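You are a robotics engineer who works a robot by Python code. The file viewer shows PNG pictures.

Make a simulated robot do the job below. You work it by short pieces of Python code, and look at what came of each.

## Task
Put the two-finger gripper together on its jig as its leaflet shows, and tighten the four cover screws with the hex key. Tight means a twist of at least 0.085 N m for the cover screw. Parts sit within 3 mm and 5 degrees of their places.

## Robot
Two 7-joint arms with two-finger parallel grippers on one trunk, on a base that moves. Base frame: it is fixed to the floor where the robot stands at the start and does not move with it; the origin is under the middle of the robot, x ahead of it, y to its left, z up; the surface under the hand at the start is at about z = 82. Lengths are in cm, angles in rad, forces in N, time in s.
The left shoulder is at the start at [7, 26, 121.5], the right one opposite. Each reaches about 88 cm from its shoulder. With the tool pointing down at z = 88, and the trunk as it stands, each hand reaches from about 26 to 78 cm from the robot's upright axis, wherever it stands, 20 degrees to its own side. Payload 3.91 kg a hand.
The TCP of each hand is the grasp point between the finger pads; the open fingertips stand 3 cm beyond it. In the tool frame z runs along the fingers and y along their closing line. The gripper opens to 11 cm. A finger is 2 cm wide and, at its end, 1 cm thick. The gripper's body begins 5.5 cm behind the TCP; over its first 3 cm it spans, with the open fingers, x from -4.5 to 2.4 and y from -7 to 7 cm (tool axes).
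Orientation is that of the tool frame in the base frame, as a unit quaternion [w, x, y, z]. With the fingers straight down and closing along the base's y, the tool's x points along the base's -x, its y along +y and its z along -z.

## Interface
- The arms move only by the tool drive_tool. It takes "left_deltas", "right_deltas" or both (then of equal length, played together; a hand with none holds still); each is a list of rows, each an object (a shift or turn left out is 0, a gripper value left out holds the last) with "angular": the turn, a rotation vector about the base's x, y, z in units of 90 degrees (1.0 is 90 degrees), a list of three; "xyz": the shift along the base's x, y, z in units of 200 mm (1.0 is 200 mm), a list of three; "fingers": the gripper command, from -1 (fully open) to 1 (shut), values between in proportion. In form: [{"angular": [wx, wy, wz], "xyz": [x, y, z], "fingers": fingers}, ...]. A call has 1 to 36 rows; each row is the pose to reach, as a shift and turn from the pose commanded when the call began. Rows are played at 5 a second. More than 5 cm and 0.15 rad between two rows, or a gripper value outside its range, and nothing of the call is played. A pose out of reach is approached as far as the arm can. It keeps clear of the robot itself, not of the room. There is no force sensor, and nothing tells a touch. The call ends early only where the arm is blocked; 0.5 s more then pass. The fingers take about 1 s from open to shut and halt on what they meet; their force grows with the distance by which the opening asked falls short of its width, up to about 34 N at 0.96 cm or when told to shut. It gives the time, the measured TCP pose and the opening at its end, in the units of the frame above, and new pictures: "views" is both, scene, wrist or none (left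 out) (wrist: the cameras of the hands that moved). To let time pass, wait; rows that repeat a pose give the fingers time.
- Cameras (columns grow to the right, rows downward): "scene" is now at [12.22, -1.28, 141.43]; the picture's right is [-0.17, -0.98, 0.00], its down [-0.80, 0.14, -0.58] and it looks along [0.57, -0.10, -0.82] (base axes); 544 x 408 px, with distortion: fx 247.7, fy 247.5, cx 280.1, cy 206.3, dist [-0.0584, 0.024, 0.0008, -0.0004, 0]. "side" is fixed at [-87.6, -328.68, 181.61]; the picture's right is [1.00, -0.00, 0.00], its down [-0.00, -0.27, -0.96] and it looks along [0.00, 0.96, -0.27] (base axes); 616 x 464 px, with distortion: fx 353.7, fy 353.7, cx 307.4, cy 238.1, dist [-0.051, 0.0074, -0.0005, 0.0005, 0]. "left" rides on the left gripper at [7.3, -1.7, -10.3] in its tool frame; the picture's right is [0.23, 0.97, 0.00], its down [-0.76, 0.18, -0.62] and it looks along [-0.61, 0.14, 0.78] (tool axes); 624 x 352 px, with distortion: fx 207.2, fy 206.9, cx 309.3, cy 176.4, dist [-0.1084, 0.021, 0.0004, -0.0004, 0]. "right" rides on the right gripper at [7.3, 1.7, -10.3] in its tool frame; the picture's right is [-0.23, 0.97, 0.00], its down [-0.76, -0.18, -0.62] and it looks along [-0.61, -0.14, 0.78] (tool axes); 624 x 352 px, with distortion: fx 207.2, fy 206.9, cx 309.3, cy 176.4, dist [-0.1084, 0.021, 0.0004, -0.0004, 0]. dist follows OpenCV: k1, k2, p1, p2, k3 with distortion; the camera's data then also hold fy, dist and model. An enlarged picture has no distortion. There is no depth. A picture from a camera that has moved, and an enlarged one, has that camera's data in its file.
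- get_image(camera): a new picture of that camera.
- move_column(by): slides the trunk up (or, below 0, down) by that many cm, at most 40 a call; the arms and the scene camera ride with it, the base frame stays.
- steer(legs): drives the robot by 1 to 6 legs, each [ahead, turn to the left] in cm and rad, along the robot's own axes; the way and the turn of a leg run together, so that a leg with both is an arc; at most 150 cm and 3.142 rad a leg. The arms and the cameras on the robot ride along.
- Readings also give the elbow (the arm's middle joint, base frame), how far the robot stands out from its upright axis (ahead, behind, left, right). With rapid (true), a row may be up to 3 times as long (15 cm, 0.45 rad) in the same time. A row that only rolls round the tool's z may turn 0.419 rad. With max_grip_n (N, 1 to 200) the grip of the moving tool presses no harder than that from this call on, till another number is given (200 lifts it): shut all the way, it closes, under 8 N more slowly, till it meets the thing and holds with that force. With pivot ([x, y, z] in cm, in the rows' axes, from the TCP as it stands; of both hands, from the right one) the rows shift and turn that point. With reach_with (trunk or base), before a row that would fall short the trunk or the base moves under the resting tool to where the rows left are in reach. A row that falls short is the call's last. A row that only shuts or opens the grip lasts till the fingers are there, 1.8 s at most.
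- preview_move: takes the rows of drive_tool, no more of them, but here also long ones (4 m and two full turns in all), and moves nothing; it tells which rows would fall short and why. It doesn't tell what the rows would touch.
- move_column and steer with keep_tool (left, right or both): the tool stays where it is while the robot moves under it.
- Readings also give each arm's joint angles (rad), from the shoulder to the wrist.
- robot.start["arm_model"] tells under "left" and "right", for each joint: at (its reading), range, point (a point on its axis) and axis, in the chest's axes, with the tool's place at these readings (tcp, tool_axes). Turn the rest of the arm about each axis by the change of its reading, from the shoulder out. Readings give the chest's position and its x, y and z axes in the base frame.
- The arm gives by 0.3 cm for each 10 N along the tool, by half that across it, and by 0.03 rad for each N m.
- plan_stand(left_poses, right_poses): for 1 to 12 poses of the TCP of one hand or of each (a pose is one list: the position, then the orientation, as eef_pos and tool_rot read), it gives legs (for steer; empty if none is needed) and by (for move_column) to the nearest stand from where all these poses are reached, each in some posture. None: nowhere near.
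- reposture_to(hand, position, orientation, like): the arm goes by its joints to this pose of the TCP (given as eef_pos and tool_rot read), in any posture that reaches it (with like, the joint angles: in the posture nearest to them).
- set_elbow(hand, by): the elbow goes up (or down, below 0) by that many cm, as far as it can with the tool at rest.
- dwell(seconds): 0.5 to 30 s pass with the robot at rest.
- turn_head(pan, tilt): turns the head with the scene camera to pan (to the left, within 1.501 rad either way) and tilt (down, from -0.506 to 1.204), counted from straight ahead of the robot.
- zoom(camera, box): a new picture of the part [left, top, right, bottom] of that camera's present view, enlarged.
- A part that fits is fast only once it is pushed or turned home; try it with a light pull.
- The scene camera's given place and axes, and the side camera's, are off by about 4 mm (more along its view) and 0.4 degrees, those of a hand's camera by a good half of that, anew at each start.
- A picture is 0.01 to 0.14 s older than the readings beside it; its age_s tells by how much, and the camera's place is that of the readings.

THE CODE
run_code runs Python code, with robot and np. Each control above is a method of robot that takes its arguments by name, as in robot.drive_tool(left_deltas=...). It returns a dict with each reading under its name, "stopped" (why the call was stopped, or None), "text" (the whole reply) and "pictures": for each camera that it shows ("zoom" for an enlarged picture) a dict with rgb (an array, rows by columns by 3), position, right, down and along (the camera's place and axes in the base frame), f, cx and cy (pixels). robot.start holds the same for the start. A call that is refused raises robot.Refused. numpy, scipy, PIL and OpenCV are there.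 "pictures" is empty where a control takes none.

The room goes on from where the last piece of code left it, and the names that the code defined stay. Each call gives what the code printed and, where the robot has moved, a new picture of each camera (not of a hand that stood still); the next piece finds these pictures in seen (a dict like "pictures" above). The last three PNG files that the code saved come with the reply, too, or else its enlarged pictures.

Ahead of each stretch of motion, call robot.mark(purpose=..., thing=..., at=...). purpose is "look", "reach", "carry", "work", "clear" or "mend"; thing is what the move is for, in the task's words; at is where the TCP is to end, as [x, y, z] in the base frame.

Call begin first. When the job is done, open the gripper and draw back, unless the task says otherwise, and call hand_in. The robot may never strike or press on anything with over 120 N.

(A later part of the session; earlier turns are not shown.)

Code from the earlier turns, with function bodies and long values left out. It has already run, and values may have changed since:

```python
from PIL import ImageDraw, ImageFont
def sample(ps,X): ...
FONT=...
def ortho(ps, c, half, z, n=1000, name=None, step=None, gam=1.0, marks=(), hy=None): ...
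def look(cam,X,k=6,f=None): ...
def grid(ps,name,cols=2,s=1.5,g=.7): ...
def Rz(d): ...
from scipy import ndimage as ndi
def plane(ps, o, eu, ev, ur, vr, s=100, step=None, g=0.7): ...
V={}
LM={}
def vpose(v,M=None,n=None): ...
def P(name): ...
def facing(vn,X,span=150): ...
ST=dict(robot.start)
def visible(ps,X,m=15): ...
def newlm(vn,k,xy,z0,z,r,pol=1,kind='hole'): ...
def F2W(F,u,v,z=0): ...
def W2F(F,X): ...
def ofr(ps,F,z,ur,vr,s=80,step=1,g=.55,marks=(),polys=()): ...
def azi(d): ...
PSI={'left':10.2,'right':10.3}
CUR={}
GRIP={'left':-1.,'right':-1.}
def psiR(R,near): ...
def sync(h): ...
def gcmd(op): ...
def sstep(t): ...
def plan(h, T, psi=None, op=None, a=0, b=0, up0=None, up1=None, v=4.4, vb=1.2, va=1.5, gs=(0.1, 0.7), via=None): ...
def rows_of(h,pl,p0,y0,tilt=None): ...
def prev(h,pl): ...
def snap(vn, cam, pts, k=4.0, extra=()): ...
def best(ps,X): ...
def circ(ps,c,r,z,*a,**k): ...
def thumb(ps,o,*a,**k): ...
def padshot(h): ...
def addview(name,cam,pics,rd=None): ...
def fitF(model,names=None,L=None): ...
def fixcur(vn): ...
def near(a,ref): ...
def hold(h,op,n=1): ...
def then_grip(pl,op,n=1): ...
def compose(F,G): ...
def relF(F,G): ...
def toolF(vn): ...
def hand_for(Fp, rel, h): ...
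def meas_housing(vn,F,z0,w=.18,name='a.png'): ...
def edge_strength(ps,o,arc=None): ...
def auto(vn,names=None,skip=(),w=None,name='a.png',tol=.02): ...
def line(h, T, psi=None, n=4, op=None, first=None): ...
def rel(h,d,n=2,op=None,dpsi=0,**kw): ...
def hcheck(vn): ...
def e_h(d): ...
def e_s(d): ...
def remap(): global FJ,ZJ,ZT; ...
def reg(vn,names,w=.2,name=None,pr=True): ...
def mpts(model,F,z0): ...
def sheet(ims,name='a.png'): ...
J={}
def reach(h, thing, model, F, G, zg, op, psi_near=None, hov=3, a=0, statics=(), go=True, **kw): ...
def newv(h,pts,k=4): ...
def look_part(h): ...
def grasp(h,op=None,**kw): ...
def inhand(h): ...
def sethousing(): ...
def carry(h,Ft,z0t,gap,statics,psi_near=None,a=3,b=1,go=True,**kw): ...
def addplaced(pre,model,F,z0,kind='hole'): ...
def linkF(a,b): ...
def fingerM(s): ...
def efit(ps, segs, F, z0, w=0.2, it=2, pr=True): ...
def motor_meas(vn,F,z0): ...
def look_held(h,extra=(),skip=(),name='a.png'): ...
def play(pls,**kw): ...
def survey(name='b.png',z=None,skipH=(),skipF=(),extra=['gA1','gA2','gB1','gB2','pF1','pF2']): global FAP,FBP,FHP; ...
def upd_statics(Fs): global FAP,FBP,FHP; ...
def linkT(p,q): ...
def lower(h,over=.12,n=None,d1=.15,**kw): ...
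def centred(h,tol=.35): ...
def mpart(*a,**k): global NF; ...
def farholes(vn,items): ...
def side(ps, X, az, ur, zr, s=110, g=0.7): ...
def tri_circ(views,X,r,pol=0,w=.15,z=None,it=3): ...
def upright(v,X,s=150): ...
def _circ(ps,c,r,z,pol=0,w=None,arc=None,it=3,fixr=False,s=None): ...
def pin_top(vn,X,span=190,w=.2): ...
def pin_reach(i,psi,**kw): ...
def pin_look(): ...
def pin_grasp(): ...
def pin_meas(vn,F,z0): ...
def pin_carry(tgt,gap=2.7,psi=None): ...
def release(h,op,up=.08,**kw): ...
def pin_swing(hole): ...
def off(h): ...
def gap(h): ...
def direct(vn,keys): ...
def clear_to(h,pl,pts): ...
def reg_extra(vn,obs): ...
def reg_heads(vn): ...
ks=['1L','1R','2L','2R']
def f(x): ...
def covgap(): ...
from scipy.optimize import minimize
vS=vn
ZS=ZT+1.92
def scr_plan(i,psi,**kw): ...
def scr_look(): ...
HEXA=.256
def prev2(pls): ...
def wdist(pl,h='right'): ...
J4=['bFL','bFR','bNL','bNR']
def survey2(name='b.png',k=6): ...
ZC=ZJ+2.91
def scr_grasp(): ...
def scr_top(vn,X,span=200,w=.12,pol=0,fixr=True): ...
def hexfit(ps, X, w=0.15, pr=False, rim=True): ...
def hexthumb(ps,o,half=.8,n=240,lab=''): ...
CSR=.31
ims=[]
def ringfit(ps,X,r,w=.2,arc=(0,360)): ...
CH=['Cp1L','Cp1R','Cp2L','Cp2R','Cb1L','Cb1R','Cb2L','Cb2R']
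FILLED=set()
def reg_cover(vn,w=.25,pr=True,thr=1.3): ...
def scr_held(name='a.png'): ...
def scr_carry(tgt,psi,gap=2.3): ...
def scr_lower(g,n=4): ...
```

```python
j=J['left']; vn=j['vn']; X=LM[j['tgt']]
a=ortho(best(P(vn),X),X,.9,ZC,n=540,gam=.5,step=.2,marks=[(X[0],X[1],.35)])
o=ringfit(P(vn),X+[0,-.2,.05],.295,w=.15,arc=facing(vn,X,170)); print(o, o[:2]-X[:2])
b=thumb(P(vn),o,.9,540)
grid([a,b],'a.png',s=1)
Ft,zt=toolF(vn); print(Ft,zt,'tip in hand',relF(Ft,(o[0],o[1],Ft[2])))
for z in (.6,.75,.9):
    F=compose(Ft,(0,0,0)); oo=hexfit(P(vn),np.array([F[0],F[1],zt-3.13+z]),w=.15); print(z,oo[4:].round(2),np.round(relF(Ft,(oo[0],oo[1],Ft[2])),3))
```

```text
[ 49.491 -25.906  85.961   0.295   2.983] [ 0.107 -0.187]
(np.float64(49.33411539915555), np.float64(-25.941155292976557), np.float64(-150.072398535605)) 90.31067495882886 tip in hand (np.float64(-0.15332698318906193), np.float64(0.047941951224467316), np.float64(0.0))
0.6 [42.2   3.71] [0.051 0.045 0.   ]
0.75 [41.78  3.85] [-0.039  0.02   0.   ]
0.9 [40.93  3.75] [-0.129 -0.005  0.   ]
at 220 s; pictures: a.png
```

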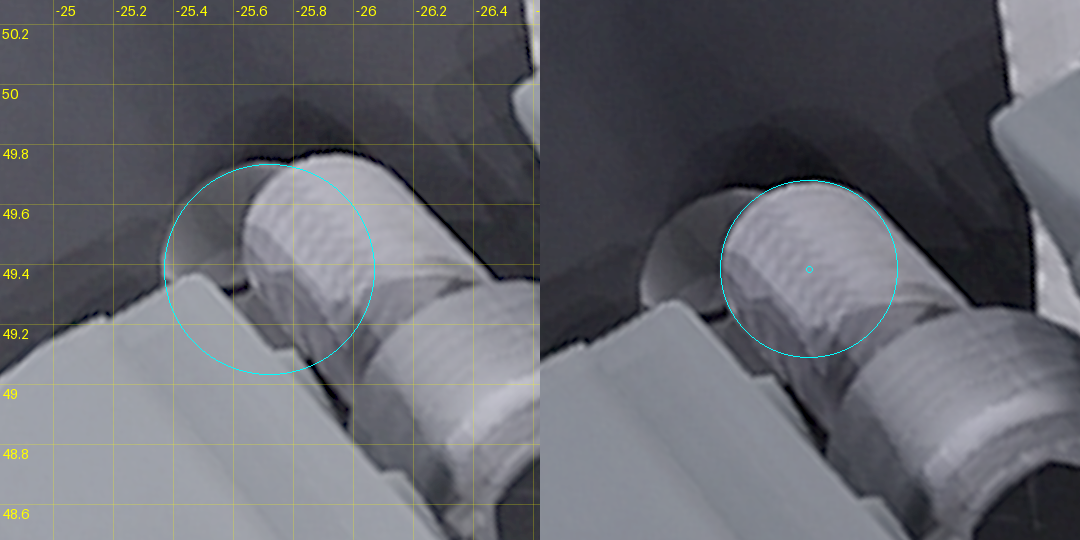

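```python
j['dz']=2.92; j['rel']=(-.075,.012,0)
def moves(h,ds,**kw):
    pl=np.array([[*(CUR[h]+np.array(d[:3],float)),PSI[h]+(d[3] if len(d)>3 else 0),GRIP[h]] for d in ds]); return play({h:pl},**kw)
robot.mark(purpose='mend',thing='cover screw',at=(CUR['left']+[-.1,.19,-.3]).tolist())
moves('left',[(0,0,.7),(-.1,.187,.8),(-.1,.187,.6),(-.1,.187,.45)])
scr_held()
def scr_tip(z=None):
    j=J['left']; vn=j['vn']; X=LM[j['tgt']]; Ft,zt=toolF(vn); z=zt-j['dz']-1.45 if z is None else z; F=compose(Ft,j.get('tip',j['rel']))
    o=ringfit(P(vn),np.array([F[0],F[1],z]),.295,w=.12,arc=facing(vn,X,170)); r=relF(Ft,(o[0],o[1],Ft[2])); print('tip off',(o[:2]-X[:2]).round(3),'z',round(z-ZC,2),'in hand',np.round(r,3),o[4].round(1))
    grid([ortho(best(P(vn),X),X,.9,ZC,n=400,gam=.5,marks=[(X[0],X[1],.35)]),thumb(P(vn),o,.9,400)],'c.png',s=1); return o,r
scr_tip()
```

```text
left t 221.1 rows 4 at [ 49.13 -25.73  89.96] err [-0.104  0.024 -0.801] psi -149.87 (0.20) tilt [-0.05 -0.25] w 0.88 q [1.246, -0.257, -2.079, 1.716, -1.19, -0.372, 0.756] cz 138.24
L99 {'bNL': [0.02, -0.03], 'bNR': [-0.01, -0.0]}
{'Cp1L': [-0.0, -0.03], 'Cp1R': [-0.01, 0.02], 'Cp2L': [0.02, -0.06], 'Cp2R': [0.0, 0.04], 'Cb1L': [0.02, -0.04], 'Cb1R': [0.01, 0.02], 'Cb2L': [-0.02, -0.01], 'Cb2R': [-0.02, -0.02]}
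reg [0.02 0.01 0.06] [ 0.02 -0.05 -0.  ] maxres 1.8
cur left [ 49.27 -25.72  90.02] -149.89 tilt [-0.021 -0.333]
in hand [-0.059  0.011  0.   ] was [-0.075  0.012  0.   ] score 3.7 gap 1.19 off [-0.06  0.02]
tip off [-0.045 -0.024] z -0.26 in hand [-0.048  0.054  0.   ] 2.0
at 221 s; pictures: scene, side, a.png, b.png, c.png
```

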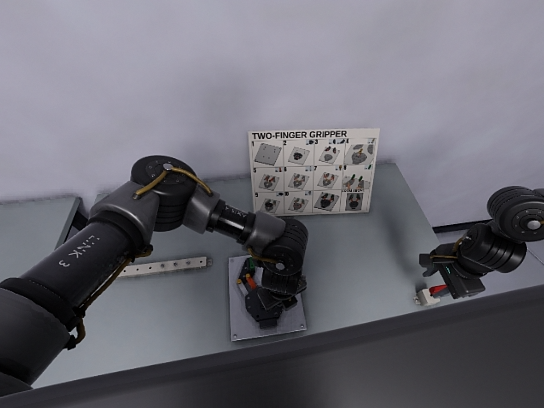

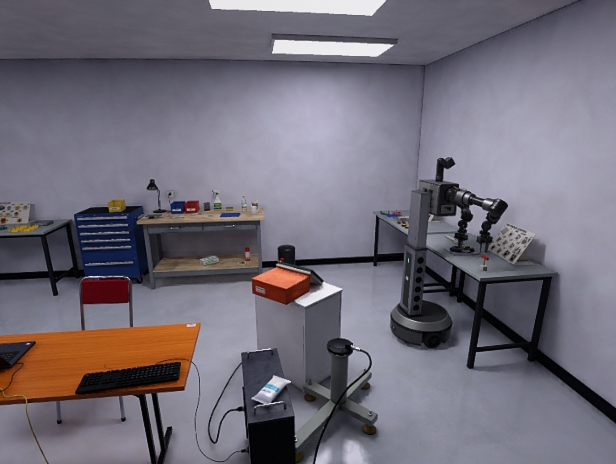

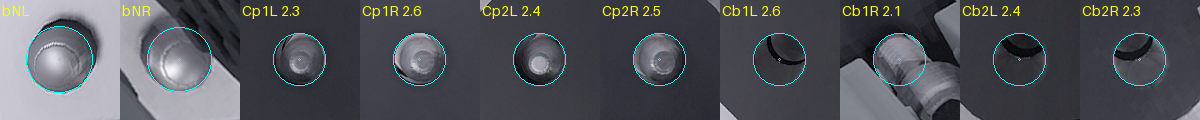

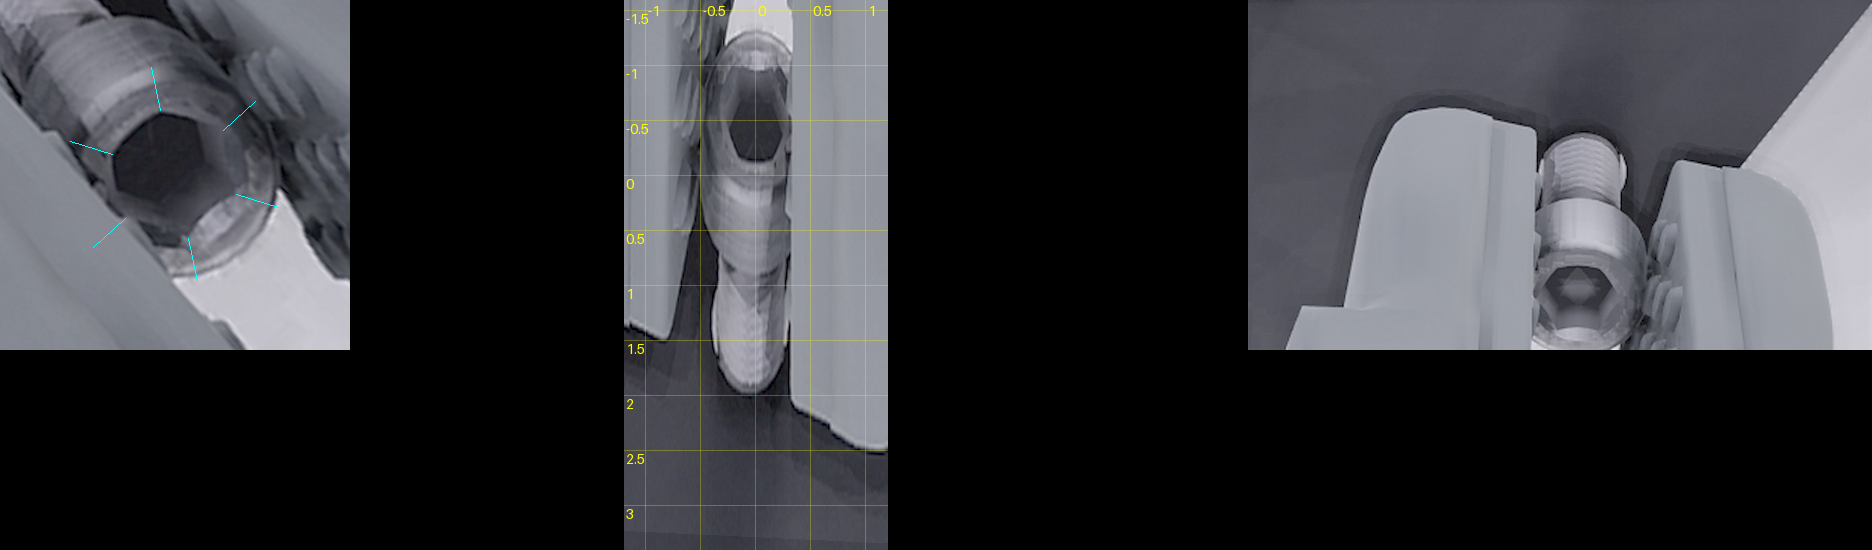

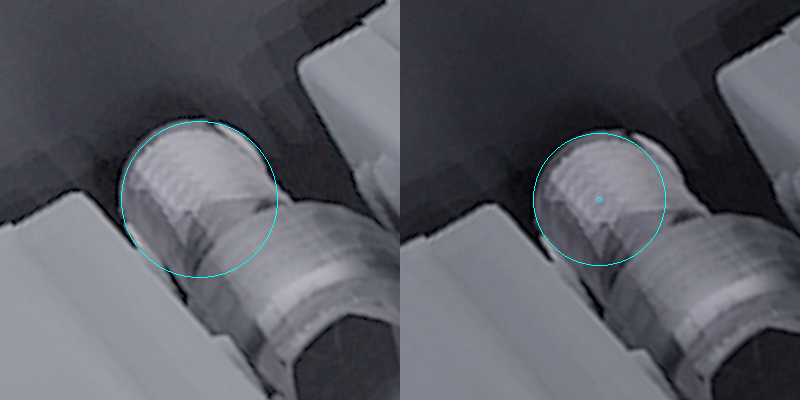

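```python
robot.mark(purpose='carry',thing='cover screw',at=(CUR['left']+[0,0,-.75]).tolist())
rel('left',[.04,0,-.75],n=3); scr_held()
```

```text
left t 222.1 rows 3 at [ 49.28 -25.75  89.22] err [-0.03 -0.03 -0.05] psi -149.87 (0.02) tilt [-0.02 -0.36] w 0.88 q [1.232, -0.253, -2.087, 1.696, -1.176, -0.377, 0.733] cz 138.16
L100 {'bNL': [0.04, 0.01], 'bNR': [0.03, 0.05]}
{'Cp1L': [0.04, 0.0], 'Cp1R': [0.05, 0.05], 'Cp2L': [0.05, -0.04], 'Cp2R': [0.06, 0.08], 'Cb1L': [0.06, -0.02], 'Cb1R': [0.07, 0.05], 'Cb2L': [0.03, 0.01], 'Cb2R': [0.06, 0.02]}
reg [-0.03 -0.01  0.07] [-0.02 -0.07 -0.01] maxres 1.9
cur left [ 49.281 -25.712  89.332] -149.9 tilt [-0.093 -0.432]
in hand [-0.049  0.015  0.   ] was [-0.059  0.011  0.   ] score 3.6 gap 0.50 off [-0.05  0.02]
at 222 s; pictures: scene, left, side, a.png, b.png
```

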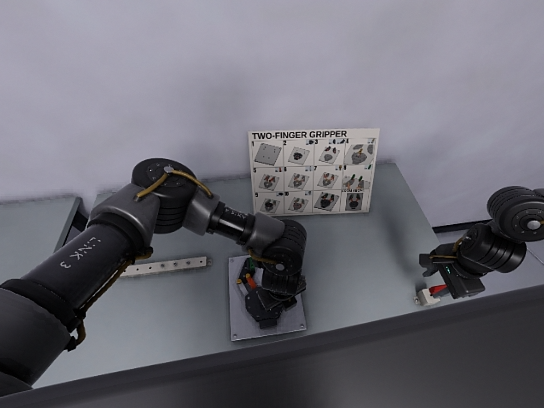

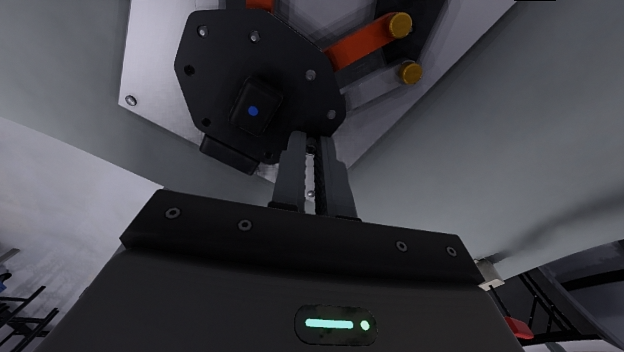

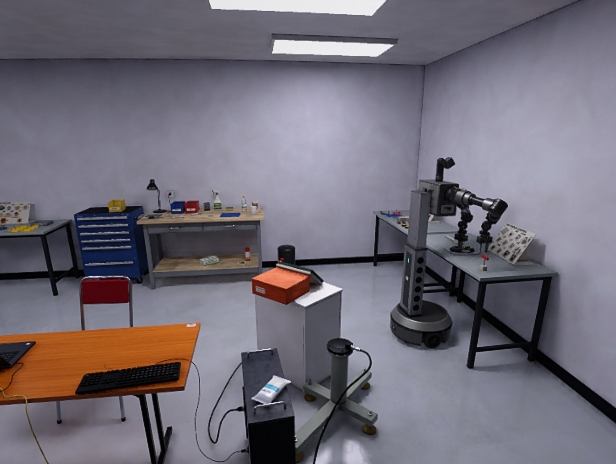

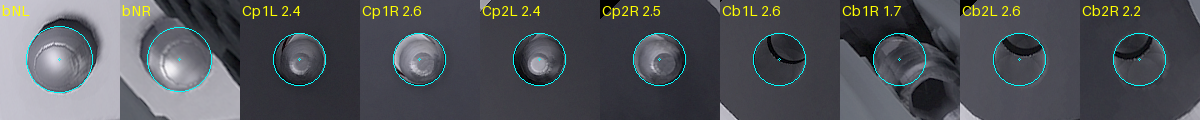

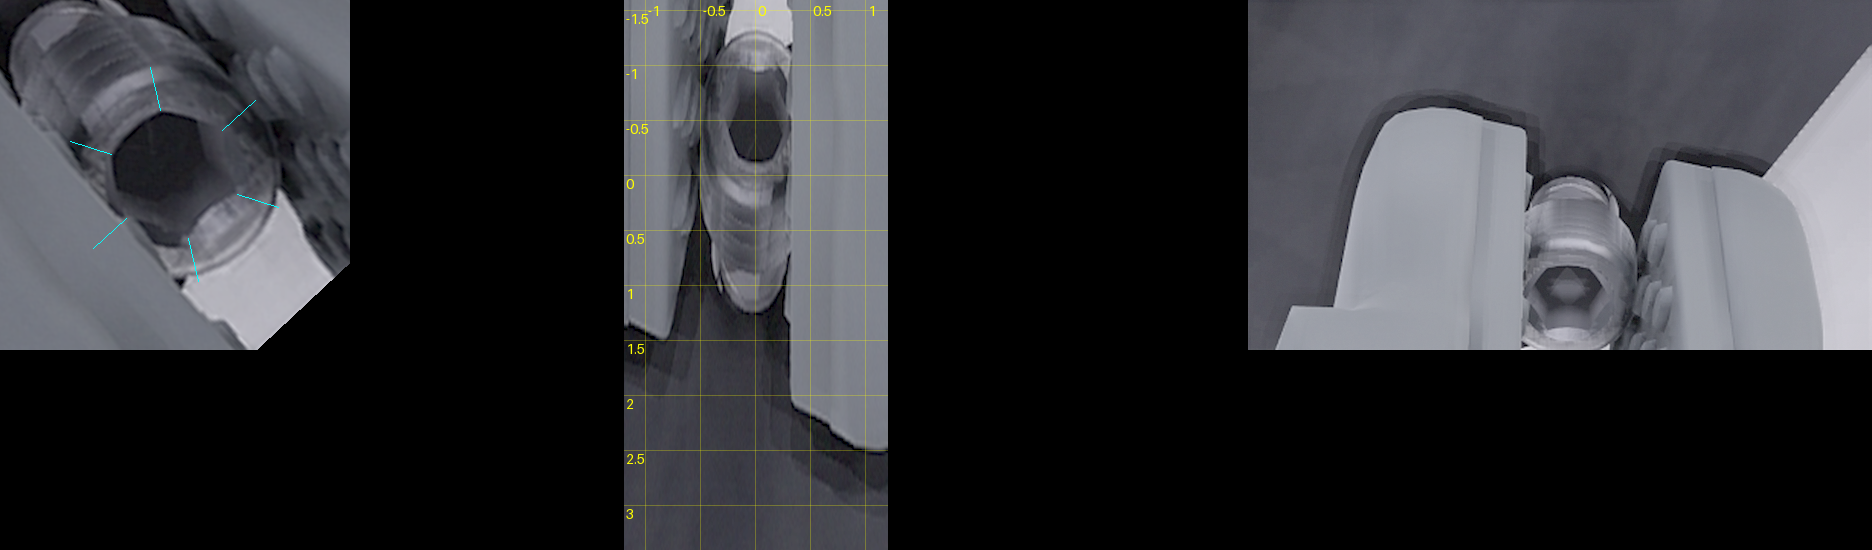

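```python
FILLED.add('Cb1R')
rel('left',[.03,0,-.3],n=2); scr_held()
```

```text
left t 222.9 rows 2 at [ 49.45 -25.86  88.99] err [ 0.139 -0.148 -0.042] psi -149.87 (0.03) tilt [-0.02 -0.36] w 0.88 q [1.227, -0.255, -2.091, 1.689, -1.173, -0.38, 0.728] cz 138.17
L101 {'bNL': [0.18, -0.06], 'bNR': [0.17, -0.02]}
{'Cp1L': [0.18, -0.07], 'Cp1R': [0.17, -0.02], 'Cp2L': [0.19, -0.12], 'Cp2R': [0.19, 0.0], 'Cb1L': [0.19, -0.09], 'Cb2L': [0.15, -0.06], 'Cb2R': [0.18, -0.05]}
reg [-0.15  0.06  0.06] [ 0.   -0.05  0.01] maxres 2.4
cur left [ 49.263 -25.78   89.068] -149.92 tilt [-0.068 -0.353]
in hand [-0.053  0.02   0.   ] was [-0.049  0.015  0.   ] score 3.8 gap 0.24 off [-0.06 -0.05]
at 223 s; pictures: scene, side, a.png, b.png
```

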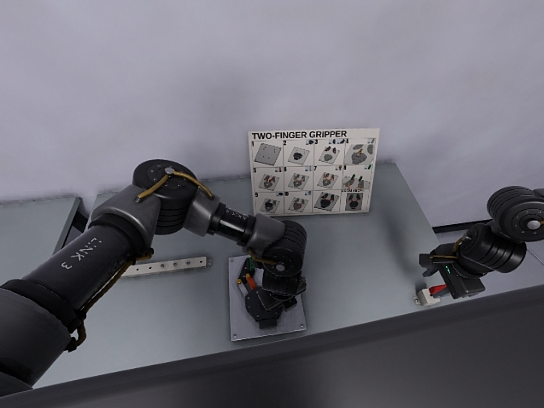

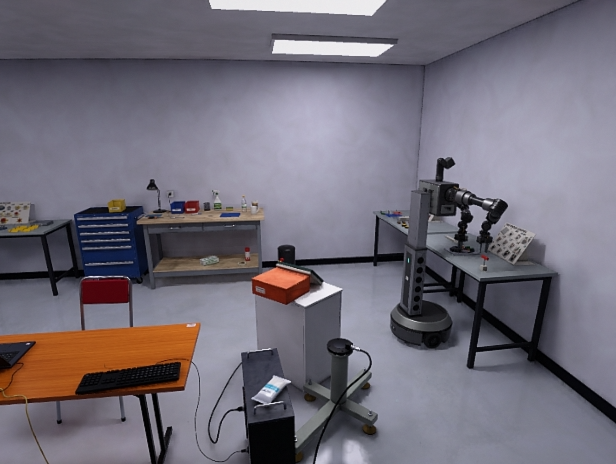

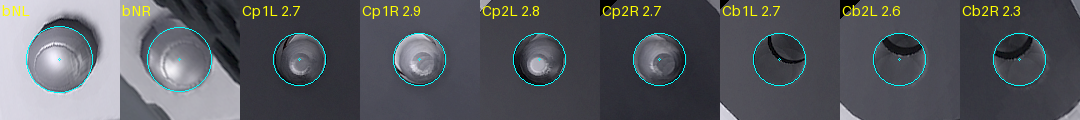

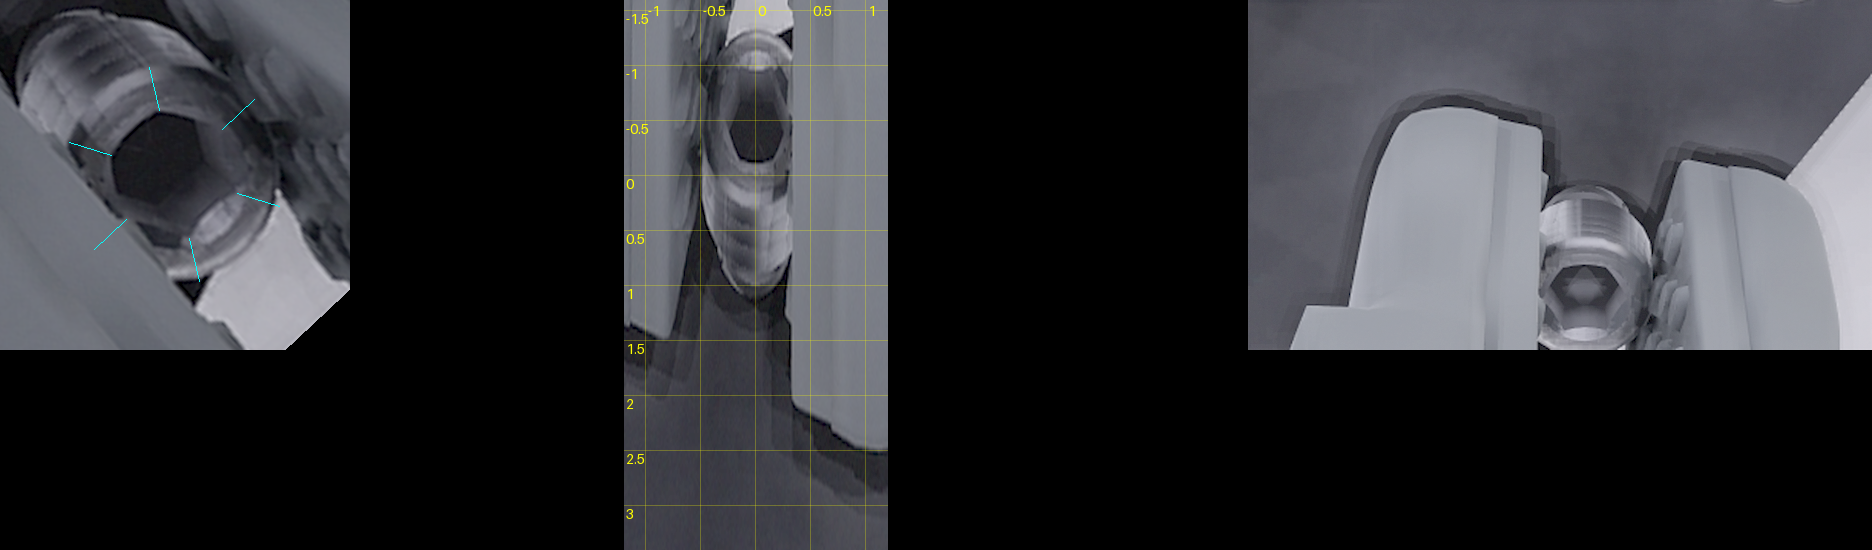

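```python
release('left',2.0,up=.05)
SP={}
def scr_rest(tgt,cam='left',g=.2,name='b.png'):
    X=LM[tgt]+[0,0,.6+g]; vn=newv(cam,[X]+[LM[k] for k in CH+J4],k=6); reg_cover(vn,pr=False); fixcur(vn)
    o=hexfit(P(vn),X,w=.21); c=vpose(V[vn])[0]; d=o[:3]-c; A=LM['Ph'+tgt[1:]][:2]
    t=((A-c[:2])@d[:2])/(d[:2]@d[:2]); Y=c+t*d; print('head top over the cover %.2f'%(Y[2]-ZC),'side',(Y[:2]-A).round(3),'hex %.1f'%o[4],'score',o[5].round(1))
    SP[tgt]=dict(top=Y[2],hex=o[4],vn=vn,o=o)
    grid([hexthumb(P(vn),o,n=350),look(cam,X,k=10)],name,s=1,g=.5); return vn
scr_rest('Cb1R')
```

```text
left t 223.7 rows 1 at [ 49.31 -25.66  89.08] err [ 0.047  0.12  -0.038] psi -149.87 (0.05) tilt [-0.05 -0.25] w 1.99 q [1.227, -0.255, -2.093, 1.689, -1.173, -0.38, 0.728] cz 138.16
L102 {'bNL': [0.06, 0.05], 'bNR': [0.07, 0.04]}
reg [-0.08 -0.04  0.02] [-0.01 -0.05 -0.01] maxres 2.0
cur left [ 49.276 -25.674  89.062] -149.89 tilt [-0.052 -0.374]
head top over the cover 0.91 side [-0.02  0.02] hex 44.0 score 4.6
at 224 s; pictures: scene, left, side, b.png
```

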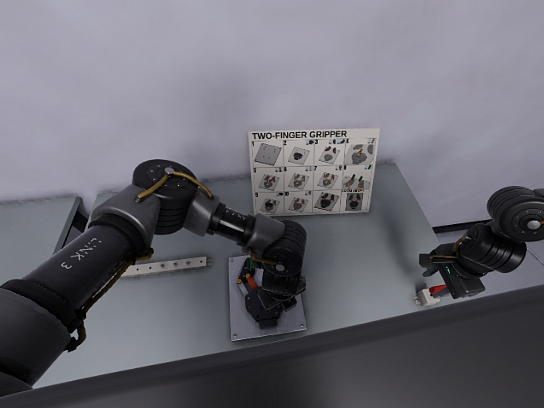

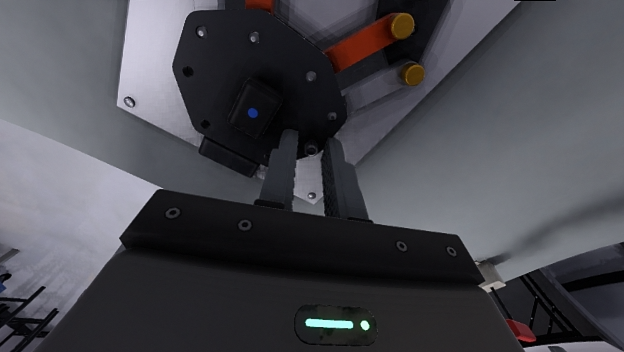

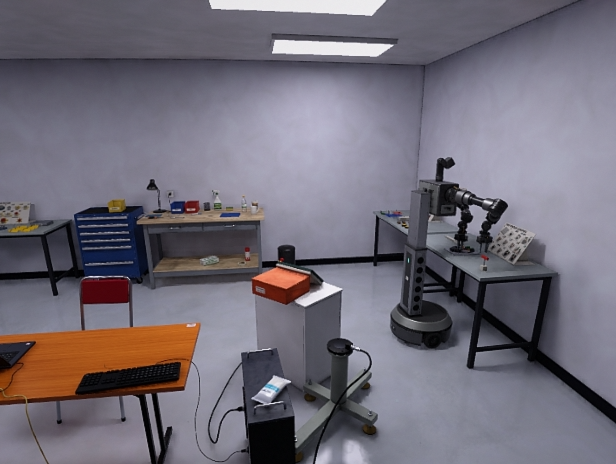

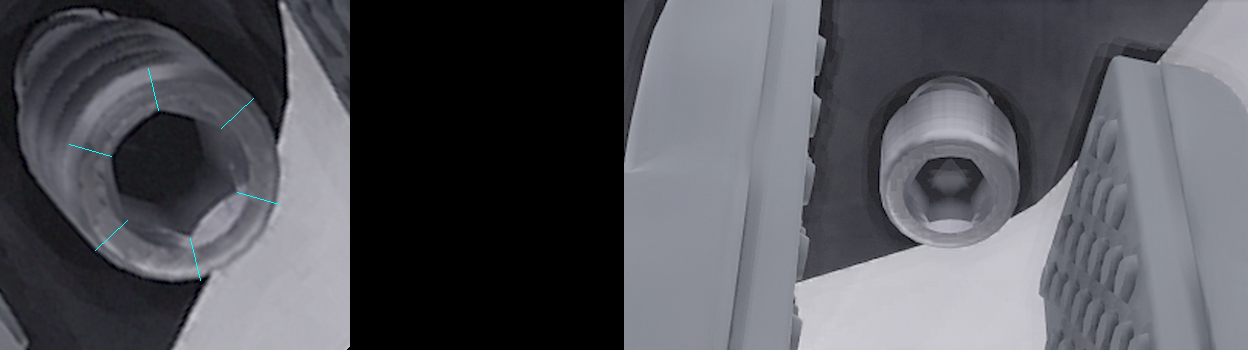

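```python
def scr_look():
    h='left'; j=J[h]; X=np.array([*j['F'][:2],ZS+.6]); oth=[k for k in ['sc0','sc1','sc2','sc3'] if int(k[2])<j['i']]
    vn=newv(h,[X]+[LM[k] for k in ['rackR']+oth],k=6); j['vn']=vn
    reg(vn,['rackR']); ob={k:hexfit(P(vn),LM[k],w=.21) for k in oth+['sc%d'%j['i']] if visible(P(vn),LM[k],m=30)}
    print({k:(o[:2]-LM[k][:2]).round(2).tolist() for k,o in ob.items()}); reg_extra(vn,ob); fixcur(vn)
    o=hexfit(P(vn),X,w=.12); print('head',o.round(3),'moved',(o[:2]-X[:2]).round(2)); j['F']=(o[0],o[1],j['F'][2]); j['ok']=o[5]>3 and np.linalg.norm(o[:2]-X[:2])<.15
    sheet([hexthumb(P(vn),o)])
for i,(x,y) in enumerate([(60.505,11.775),(61.075,7.815),(61.643,3.857),(62.21,-.105)]): LM['sc%d'%i]=np.array([x,y,ZS+.6])
def scr_grasp():
    h='left'; j=J[h]; robot.mark(purpose='reach',thing='cover screw',at=j['T'].tolist())
    play({h:then_grip(line(h,[j['F'][0],j['F'][1],ZS+3.05],n=3,first=1,op=2.0),0)})
    X=np.array([*j['F'][:2],ZS+.6]); oth=[k for k in ['sc0','sc1','sc2','sc3'] if int(k[2])<j['i']]
    vn=newv(h,[X]+[LM[k] for k in ['rackR']+oth],k=6); j['vn']=vn
    reg(vn,['rackR']); ob={k:hexfit(P(vn),LM[k],w=.21) for k in oth if visible(P(vn),LM[k],m=30)}
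    if ob: reg_extra(vn,ob)
    fixcur(vn); o=hexfit(P(vn),X,w=.24); Ft,zt=toolF(vn)
    j['rel']=relF(Ft,(o[0],o[1],Ft[2])); j['dz']=zt-ZS; print('head in hand',np.round(j['rel'],2),'dz',round(j['dz'],2),o[4:].round(2))
    grid([hexthumb(P(vn),o,n=350),look(h,X,k=10)],'a.png',s=1,g=.55)
def scr_reach(i,psi):
    pl,ok=scr_plan(i,psi,a=1.6,up0=5,up1=3); print((pl[:,2]-3).round(1),pl[:,1].round(0))
    if ok: robot.mark(purpose='reach',thing='cover screw',at=J['left']['T'].tolist()); play({'left':pl}); scr_look()
scr_reach(2,-150)
if J['left']['ok']: scr_grasp()
```

```text
12 every row is in reach
[86.5 87.5 89.6 90.2 90.4 90.3 90.  89.5 88.9 87.6 86.4 86. ] [-26. -26. -23. -19. -16. -12.  -8.  -4.  -0.   3.   4.   4.]
left t 226.6 rows 12 at [61.85  3.7  88.92] err [ 0.207 -0.157 -0.101] psi -150.45 (-0.45) tilt [-0.11 -0.03] w 2.37 q [1.381, 0.438, -2.145, 1.651, -0.927, -0.22, -0.042] cz 138.12
L103 {}
{'sc0': [0.15, 0.0], 'sc1': [0.14, 0.03], 'sc2': [0.12, 0.04]}
reg [-0.11 -0.02  0.06] [0.01 0.01 0.02] maxres 0.5
cur left [61.757  3.708 89.014] -150.37 tilt [-0.079 -0.171]
head [61.636  3.859 84.521  0.256 38.291  3.695] moved [-0.01  0.  ]
left t 228.1 rows 5 at [61.61  4.02 86.98] err [-0.026  0.161  0.009] psi -150.45 (-0.09) tilt [-0.11 -0.03] w 0.88 q [1.347, 0.424, -2.173, 1.604, -0.881, -0.223, -0.07] cz 138.16
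L104 {}
reg [-0.09 -0.07  0.04] [0.   0.01 0.01] maxres 0.4
cur left [61.533  3.927 86.991] -150.31 tilt [-0.164 -0.073]
head in hand [-0.04 -0.01  0.  ] dz 3.07 [37.75  3.55]
at 228 s; pictures: scene, left, side, a.png
```

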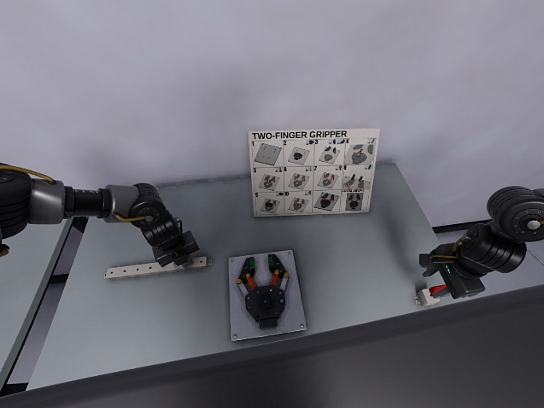

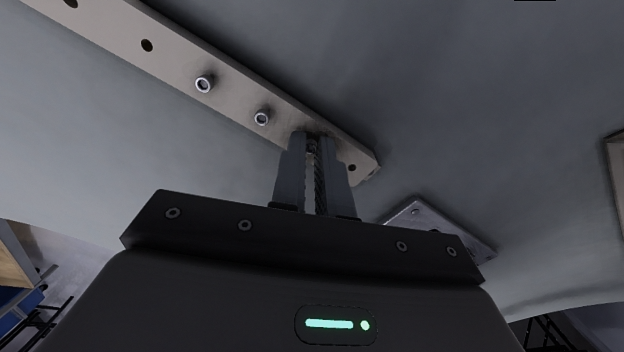

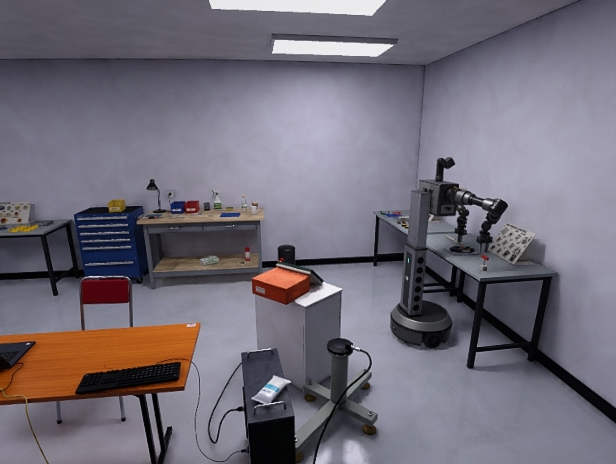

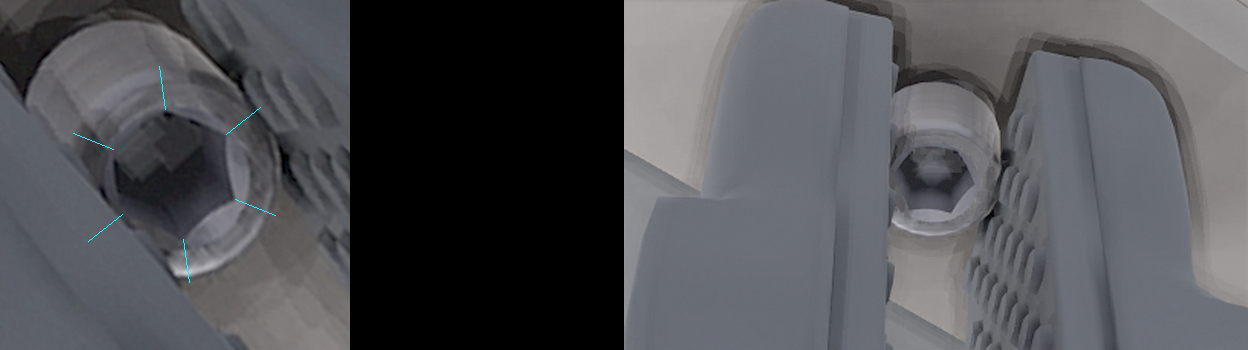

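```python
def scr_carry(tgt,psi,gap=2.0):
    h='left'; j=J[h]; j.update(tgt=tgt,Ft=(LM[tgt][0],LM[tgt][1],psi),z0t=ZC); o,psi=hand_for(j['Ft'],j['rel'],h)
    T=np.array([*o,ZC+j['dz']]); pl=plan(h,T+[0,0,gap],psi,a=2.2,b=2.0,up0=6,up1=2.5,va=1.0,vb=.8)
    txt=prev(h,np.r_[pl,[[*T,psi,pl[-1,4]]]]); print(len(pl),'rows;',txt,'tip z',(pl[:,2]-j['dz']-1.5).round(1),'y',pl[:,1].round(0))
    if txt.startswith('every'):
        robot.mark(purpose='carry',thing='cover screw',at=T.tolist()); play({h:pl}); j['cmd']=pl[-1,:3]; scr_held(); o,r=scr_tip(); j['tip']=r
scr_carry('Cb2R',-150)
```

```text
15 rows; every row is in reach tip z [82.7 83.4 84.3 86.9 88.3 89.1 89.6 89.8 89.9 89.7 89.2 87.9 87.2 86.6 86.4] y [  4.   4.   4.   2.  -1.  -5.  -8. -12. -16. -19. -23. -24. -24. -24. -24.]
left t 231.6 rows 15 at [ 46.27 -24.06  90.97] err [ 0.011  0.038 -0.011] psi -150.23 (-0.23) tilt [-0.05 -0.25] w 0.88 q [1.255, -0.244, -2.098, 1.857, -1.222, -0.421, 0.878] cz 138.26
L105 {'bNL': [-0.01, 0.04]}
{'Cp1L': [-0.02, 0.03], 'Cp1R': [-0.01, 0.05], 'Cp2L': [-0.01, 0.0], 'Cp2R': [-0.0, 0.06], 'Cb1L': [0.01, 0.02], 'Cb2L': [-0.0, 0.02], 'Cb2R': [-0.01, 0.0]}
reg [ 0.01 -0.02  0.02] [-0.02 -0.03 -0.01] maxres 1.0
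cur left [ 46.307 -24.011  91.014] -150.31 tilt [ 0.056 -0.164]
in hand [-0.043  0.     0.   ] was [-0.045 -0.005  0.   ] score 3.9 gap 2.03 off [0.05 0.08]
tip off [0.063 0.057] z 0.58 in hand [-0.043  0.028  0.   ] 2.0
at 232 s; pictures: scene, left, side, a.png, b.png, c.png
```

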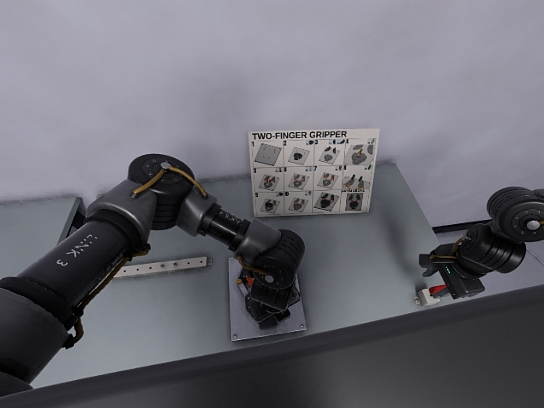

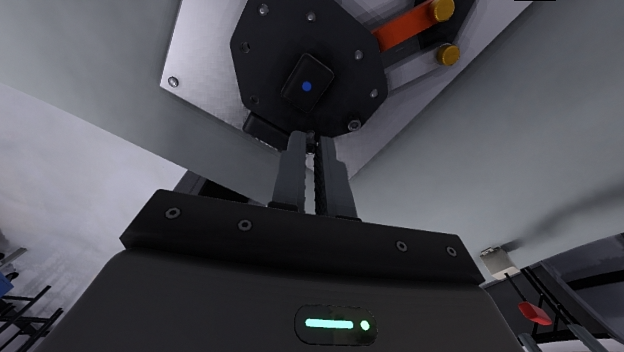

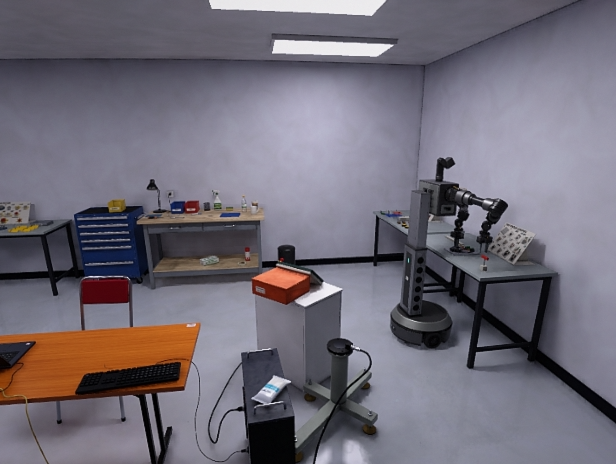

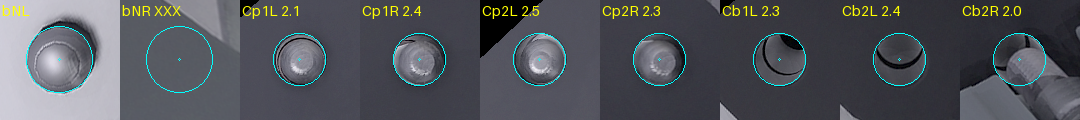

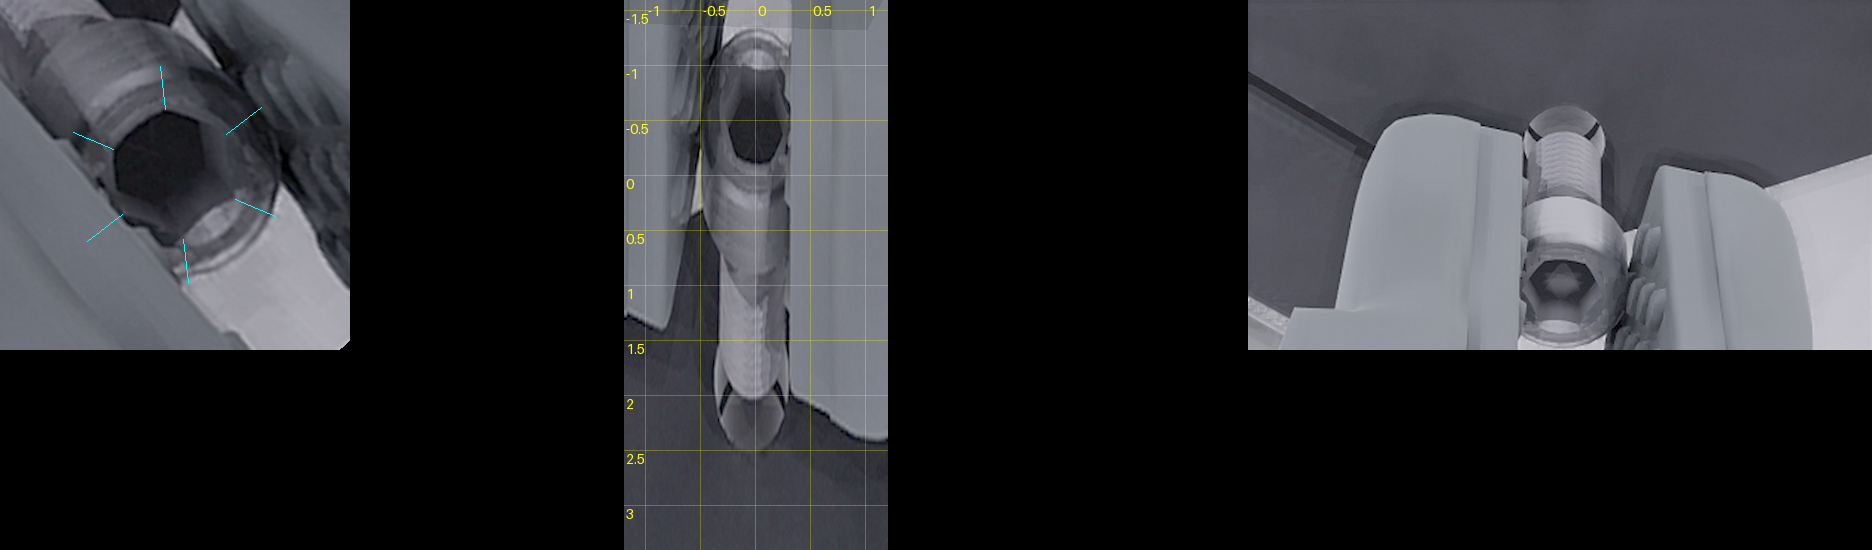

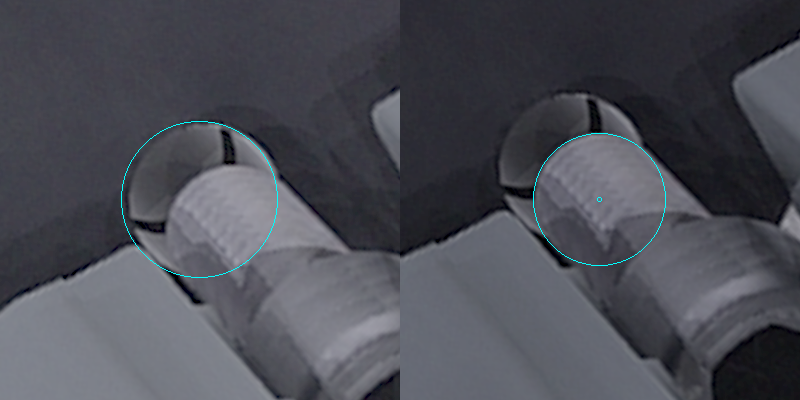

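```python
def scr_in(gain=.85):
    h='left'; j=J[h]; F=compose((*CUR[h][:2],PSI[h]),j['tip']); d=(LM[j['tgt']][:2]-np.array(F[:2]))*gain; dz=1.22-gap(h)
    moves(h,[(*d,dz*.25),(*d,dz*.65),(*d,dz)]); scr_held(); return gap(h)<1.38 and np.linalg.norm(np.array(j['F'][:2])-LM[j['tgt']][:2])<.14
def scr_home():
    h='left'; j=J[h]; d=(LM['Ph'+j['tgt'][1:]][:2]-np.array(j['F'][:2]))*.6; FILLED.add(j['tgt'])
    rel(h,[*d,.2-gap(h)],n=3); scr_held(); return gap(h)<.42
if scr_in():
    if scr_home(): release('left',2.0,up=.05); scr_rest('Cb2R',g=.3)
```

```text
left t 232.5 rows 3 at [ 46.26 -24.11  90.09] err [ 0.006 -0.05  -0.111] psi -150.20 (0.11) tilt [ 0.06 -0.22] w 0.88 q [1.236, -0.246, -2.112, 1.831, -1.208, -0.431, 0.855] cz 138.25
L106 {'bNL': [0.04, -0.04]}
{'Cp1L': [-0.02, -0.03], 'Cp1R': [-0.0, -0.0], 'Cp2L': [-0.0, -0.07], 'Cp2R': [0.01, 0.02], 'Cb1L': [0.02, -0.06], 'Cb2L': [0.03, -0.05], 'Cb2R': [0.04, -0.04]}
reg [-0.    0.04  0.08] [-0.01 -0.02 -0.03] maxres 1.1
cur left [ 46.297 -24.118  90.126] -150.27 tilt [ 0.083 -0.232]
in hand [-0.037  0.004  0.   ] was [-0.043  0.     0.   ] score 3.9 gap 1.15 off [ 0.03 -0.03]
left t 233.3 rows 3 at [ 46.19 -24.26  89.17] err [-0.079 -0.143 -0.011] psi -149.87 (0.40) tilt [0. 0.] w 0.88 q [1.218, -0.243, -2.122, 1.808, -1.196, -0.44, 0.838] cz 138.26
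L107 {'bNL': [-0.06, -0.09]}
{'Cp1L': [-0.09, -0.08], 'Cp1R': [-0.07, -0.06], 'Cp2L': [-0.07, -0.11], 'Cp2R': [-0.06, -0.04], 'Cb1L': [-0.05, -0.09], 'Cb2L': [-0.05, -0.09]}
reg [0.07 0.09 0.06] [-0.01 -0.03 -0.02] maxres 0.9
cur left [ 46.267 -24.095  89.302] -149.84 tilt [-0.007 -0.134]
in hand [ 0.005 -0.     0.   ] was [-0.037  0.004  0.   ] score 3.8 gap 0.32 off [-0.03 -0.03]
left t 234.0 rows 1 at [ 46.38 -24.17  89.04] err [ 0.113 -0.075 -0.312] psi -149.87 (-0.04) tilt [ 0.03 -0.11] w 1.96 q [1.215, -0.243, -2.124, 1.805, -1.194, -0.44, 0.834] cz 138.25
L108 {'bNL': [0.16, -0.04]}
reg [-0.14  0.03  0.07] [-0.01 -0.02 -0.01] maxres 0.9
cur left [ 46.276 -24.108  89.186] -149.85 tilt [-0.039 -0.163]
head top over the cover 0.95 side [-0.01   0.011] hex 44.6 score 4.3
at 234 s; pictures: scene, left, side, a.png, b.png
```

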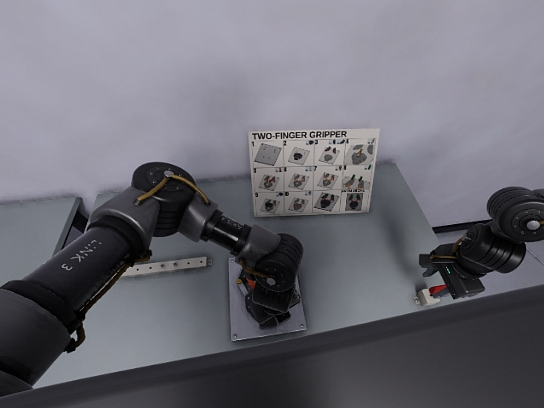

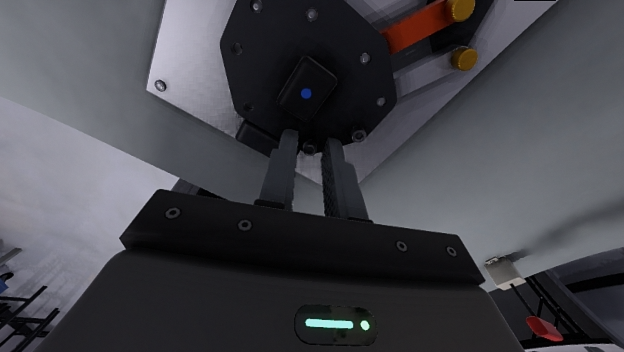

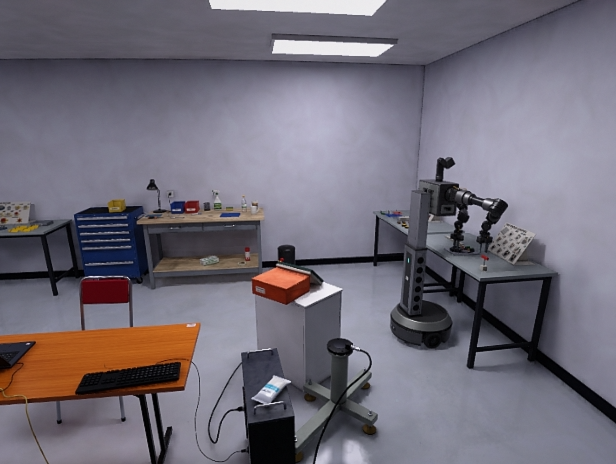

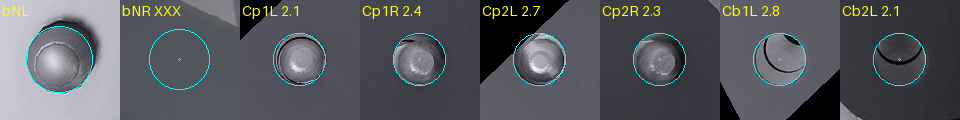

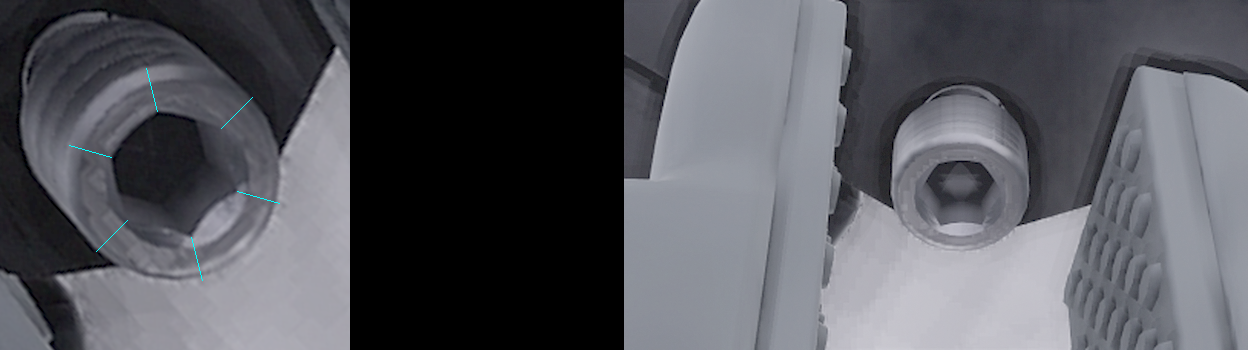

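```python
scr_reach(1,-185)
if J['left']['ok']:
    scr_grasp()
    if abs(ST['left_gripper_width']-.88)<.08 and np.hypot(*J['left']['rel'][:2])<.3: scr_carry('Cb2L',-185)
```

```text
13 every row is in reach
[86.6 87.6 89.7 90.3 90.5 90.4 90.2 89.9 89.4 88.8 87.6 86.4 86. ] [-24. -24. -22. -18. -14. -11.  -7.  -4.   0.   4.   7.   8.   8.]
left t 236.9 rows 13 at [61.05  7.79 89.12] err [-0.025 -0.025  0.099] psi -185.27 (-0.27) tilt [-0.01 -0.23] w 2.36 q [1.403, 0.529, -2.19, 1.67, -0.874, -0.206, -0.73] cz 138.29
L109 {}
{'sc0': [0.17, -0.03], 'sc1': [0.16, -0.01]}
reg [-0.13  0.02  0.05] [0.01 0.01 0.  ] maxres 0.4
cur left [60.93   7.843 89.173] -185.25 tilt [-0.052 -0.375]
head [61.082  7.823 84.521  0.256 37.66   4.318] moved [0.01 0.01]
left t 238.7 rows 5 at [61.12  7.73 86.77] err [ 0.038 -0.093 -0.201] psi -185.16 (0.09) tilt [-0.02 -0.46] w 0.88 q [1.344, 0.515, -2.171, 1.599, -0.857, -0.211, -0.775] cz 138.26
L110 {}
reg [-0.08  0.    0.04] [0.   0.   0.01] maxres 0.4
cur left [61.091  7.775 86.831] -185.17 tilt [-0.083 -0.333]
head in hand [ 0.01 -0.    0.  ] dz 2.91 [38.39  3.78]
15 rows; every row is in reach tip z [82.7 83.4 84.3 86.8 88.3 89.1 89.6 89.8 89.9 89.7 89.1 87.9 87.2 86.6 86.4] y [  8.   8.   8.   6.   3.  -0.  -4.  -8. -11. -15. -18. -19. -19. -19. -19.]
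left t 241.9 rows 15 at [ 45.63 -19.27  90.88] err [ 0.086 -0.136  0.059] psi -185.16 (-0.16) tilt [ 0. -0.] w 0.88 q [1.264, -0.129, -2.119, 1.988, -1.223, -0.482, 0.276] cz 137.94
L111 {'bNR': [0.04, -0.1]}
{'Cp1L': [0.04, -0.1], 'Cp1R': [0.05, -0.08], 'Cp2L': [0.05, -0.12], 'Cp2R': [0.05, -0.06], 'Cb1L': [0.08, -0.12], 'Cb2L': [0.07, -0.1]}
reg [-0.04  0.1   0.05] [ 0.03 -0.02 -0.01] maxres 0.9
cur left [ 45.644 -19.162  90.974] -185.23 tilt [ 0.035 -0.027]
in hand [ 0.01  -0.015  0.   ] was [ 0.012 -0.004  0.   ] score 3.6 gap 2.15 off [ 0.1  -0.02]
tip off [0.091 0.019] z 0.7 in hand [ 0.026 -0.049  0.   ] 1.7
at 242 s; pictures: scene, left, side, a.png, b.png, c.png
```

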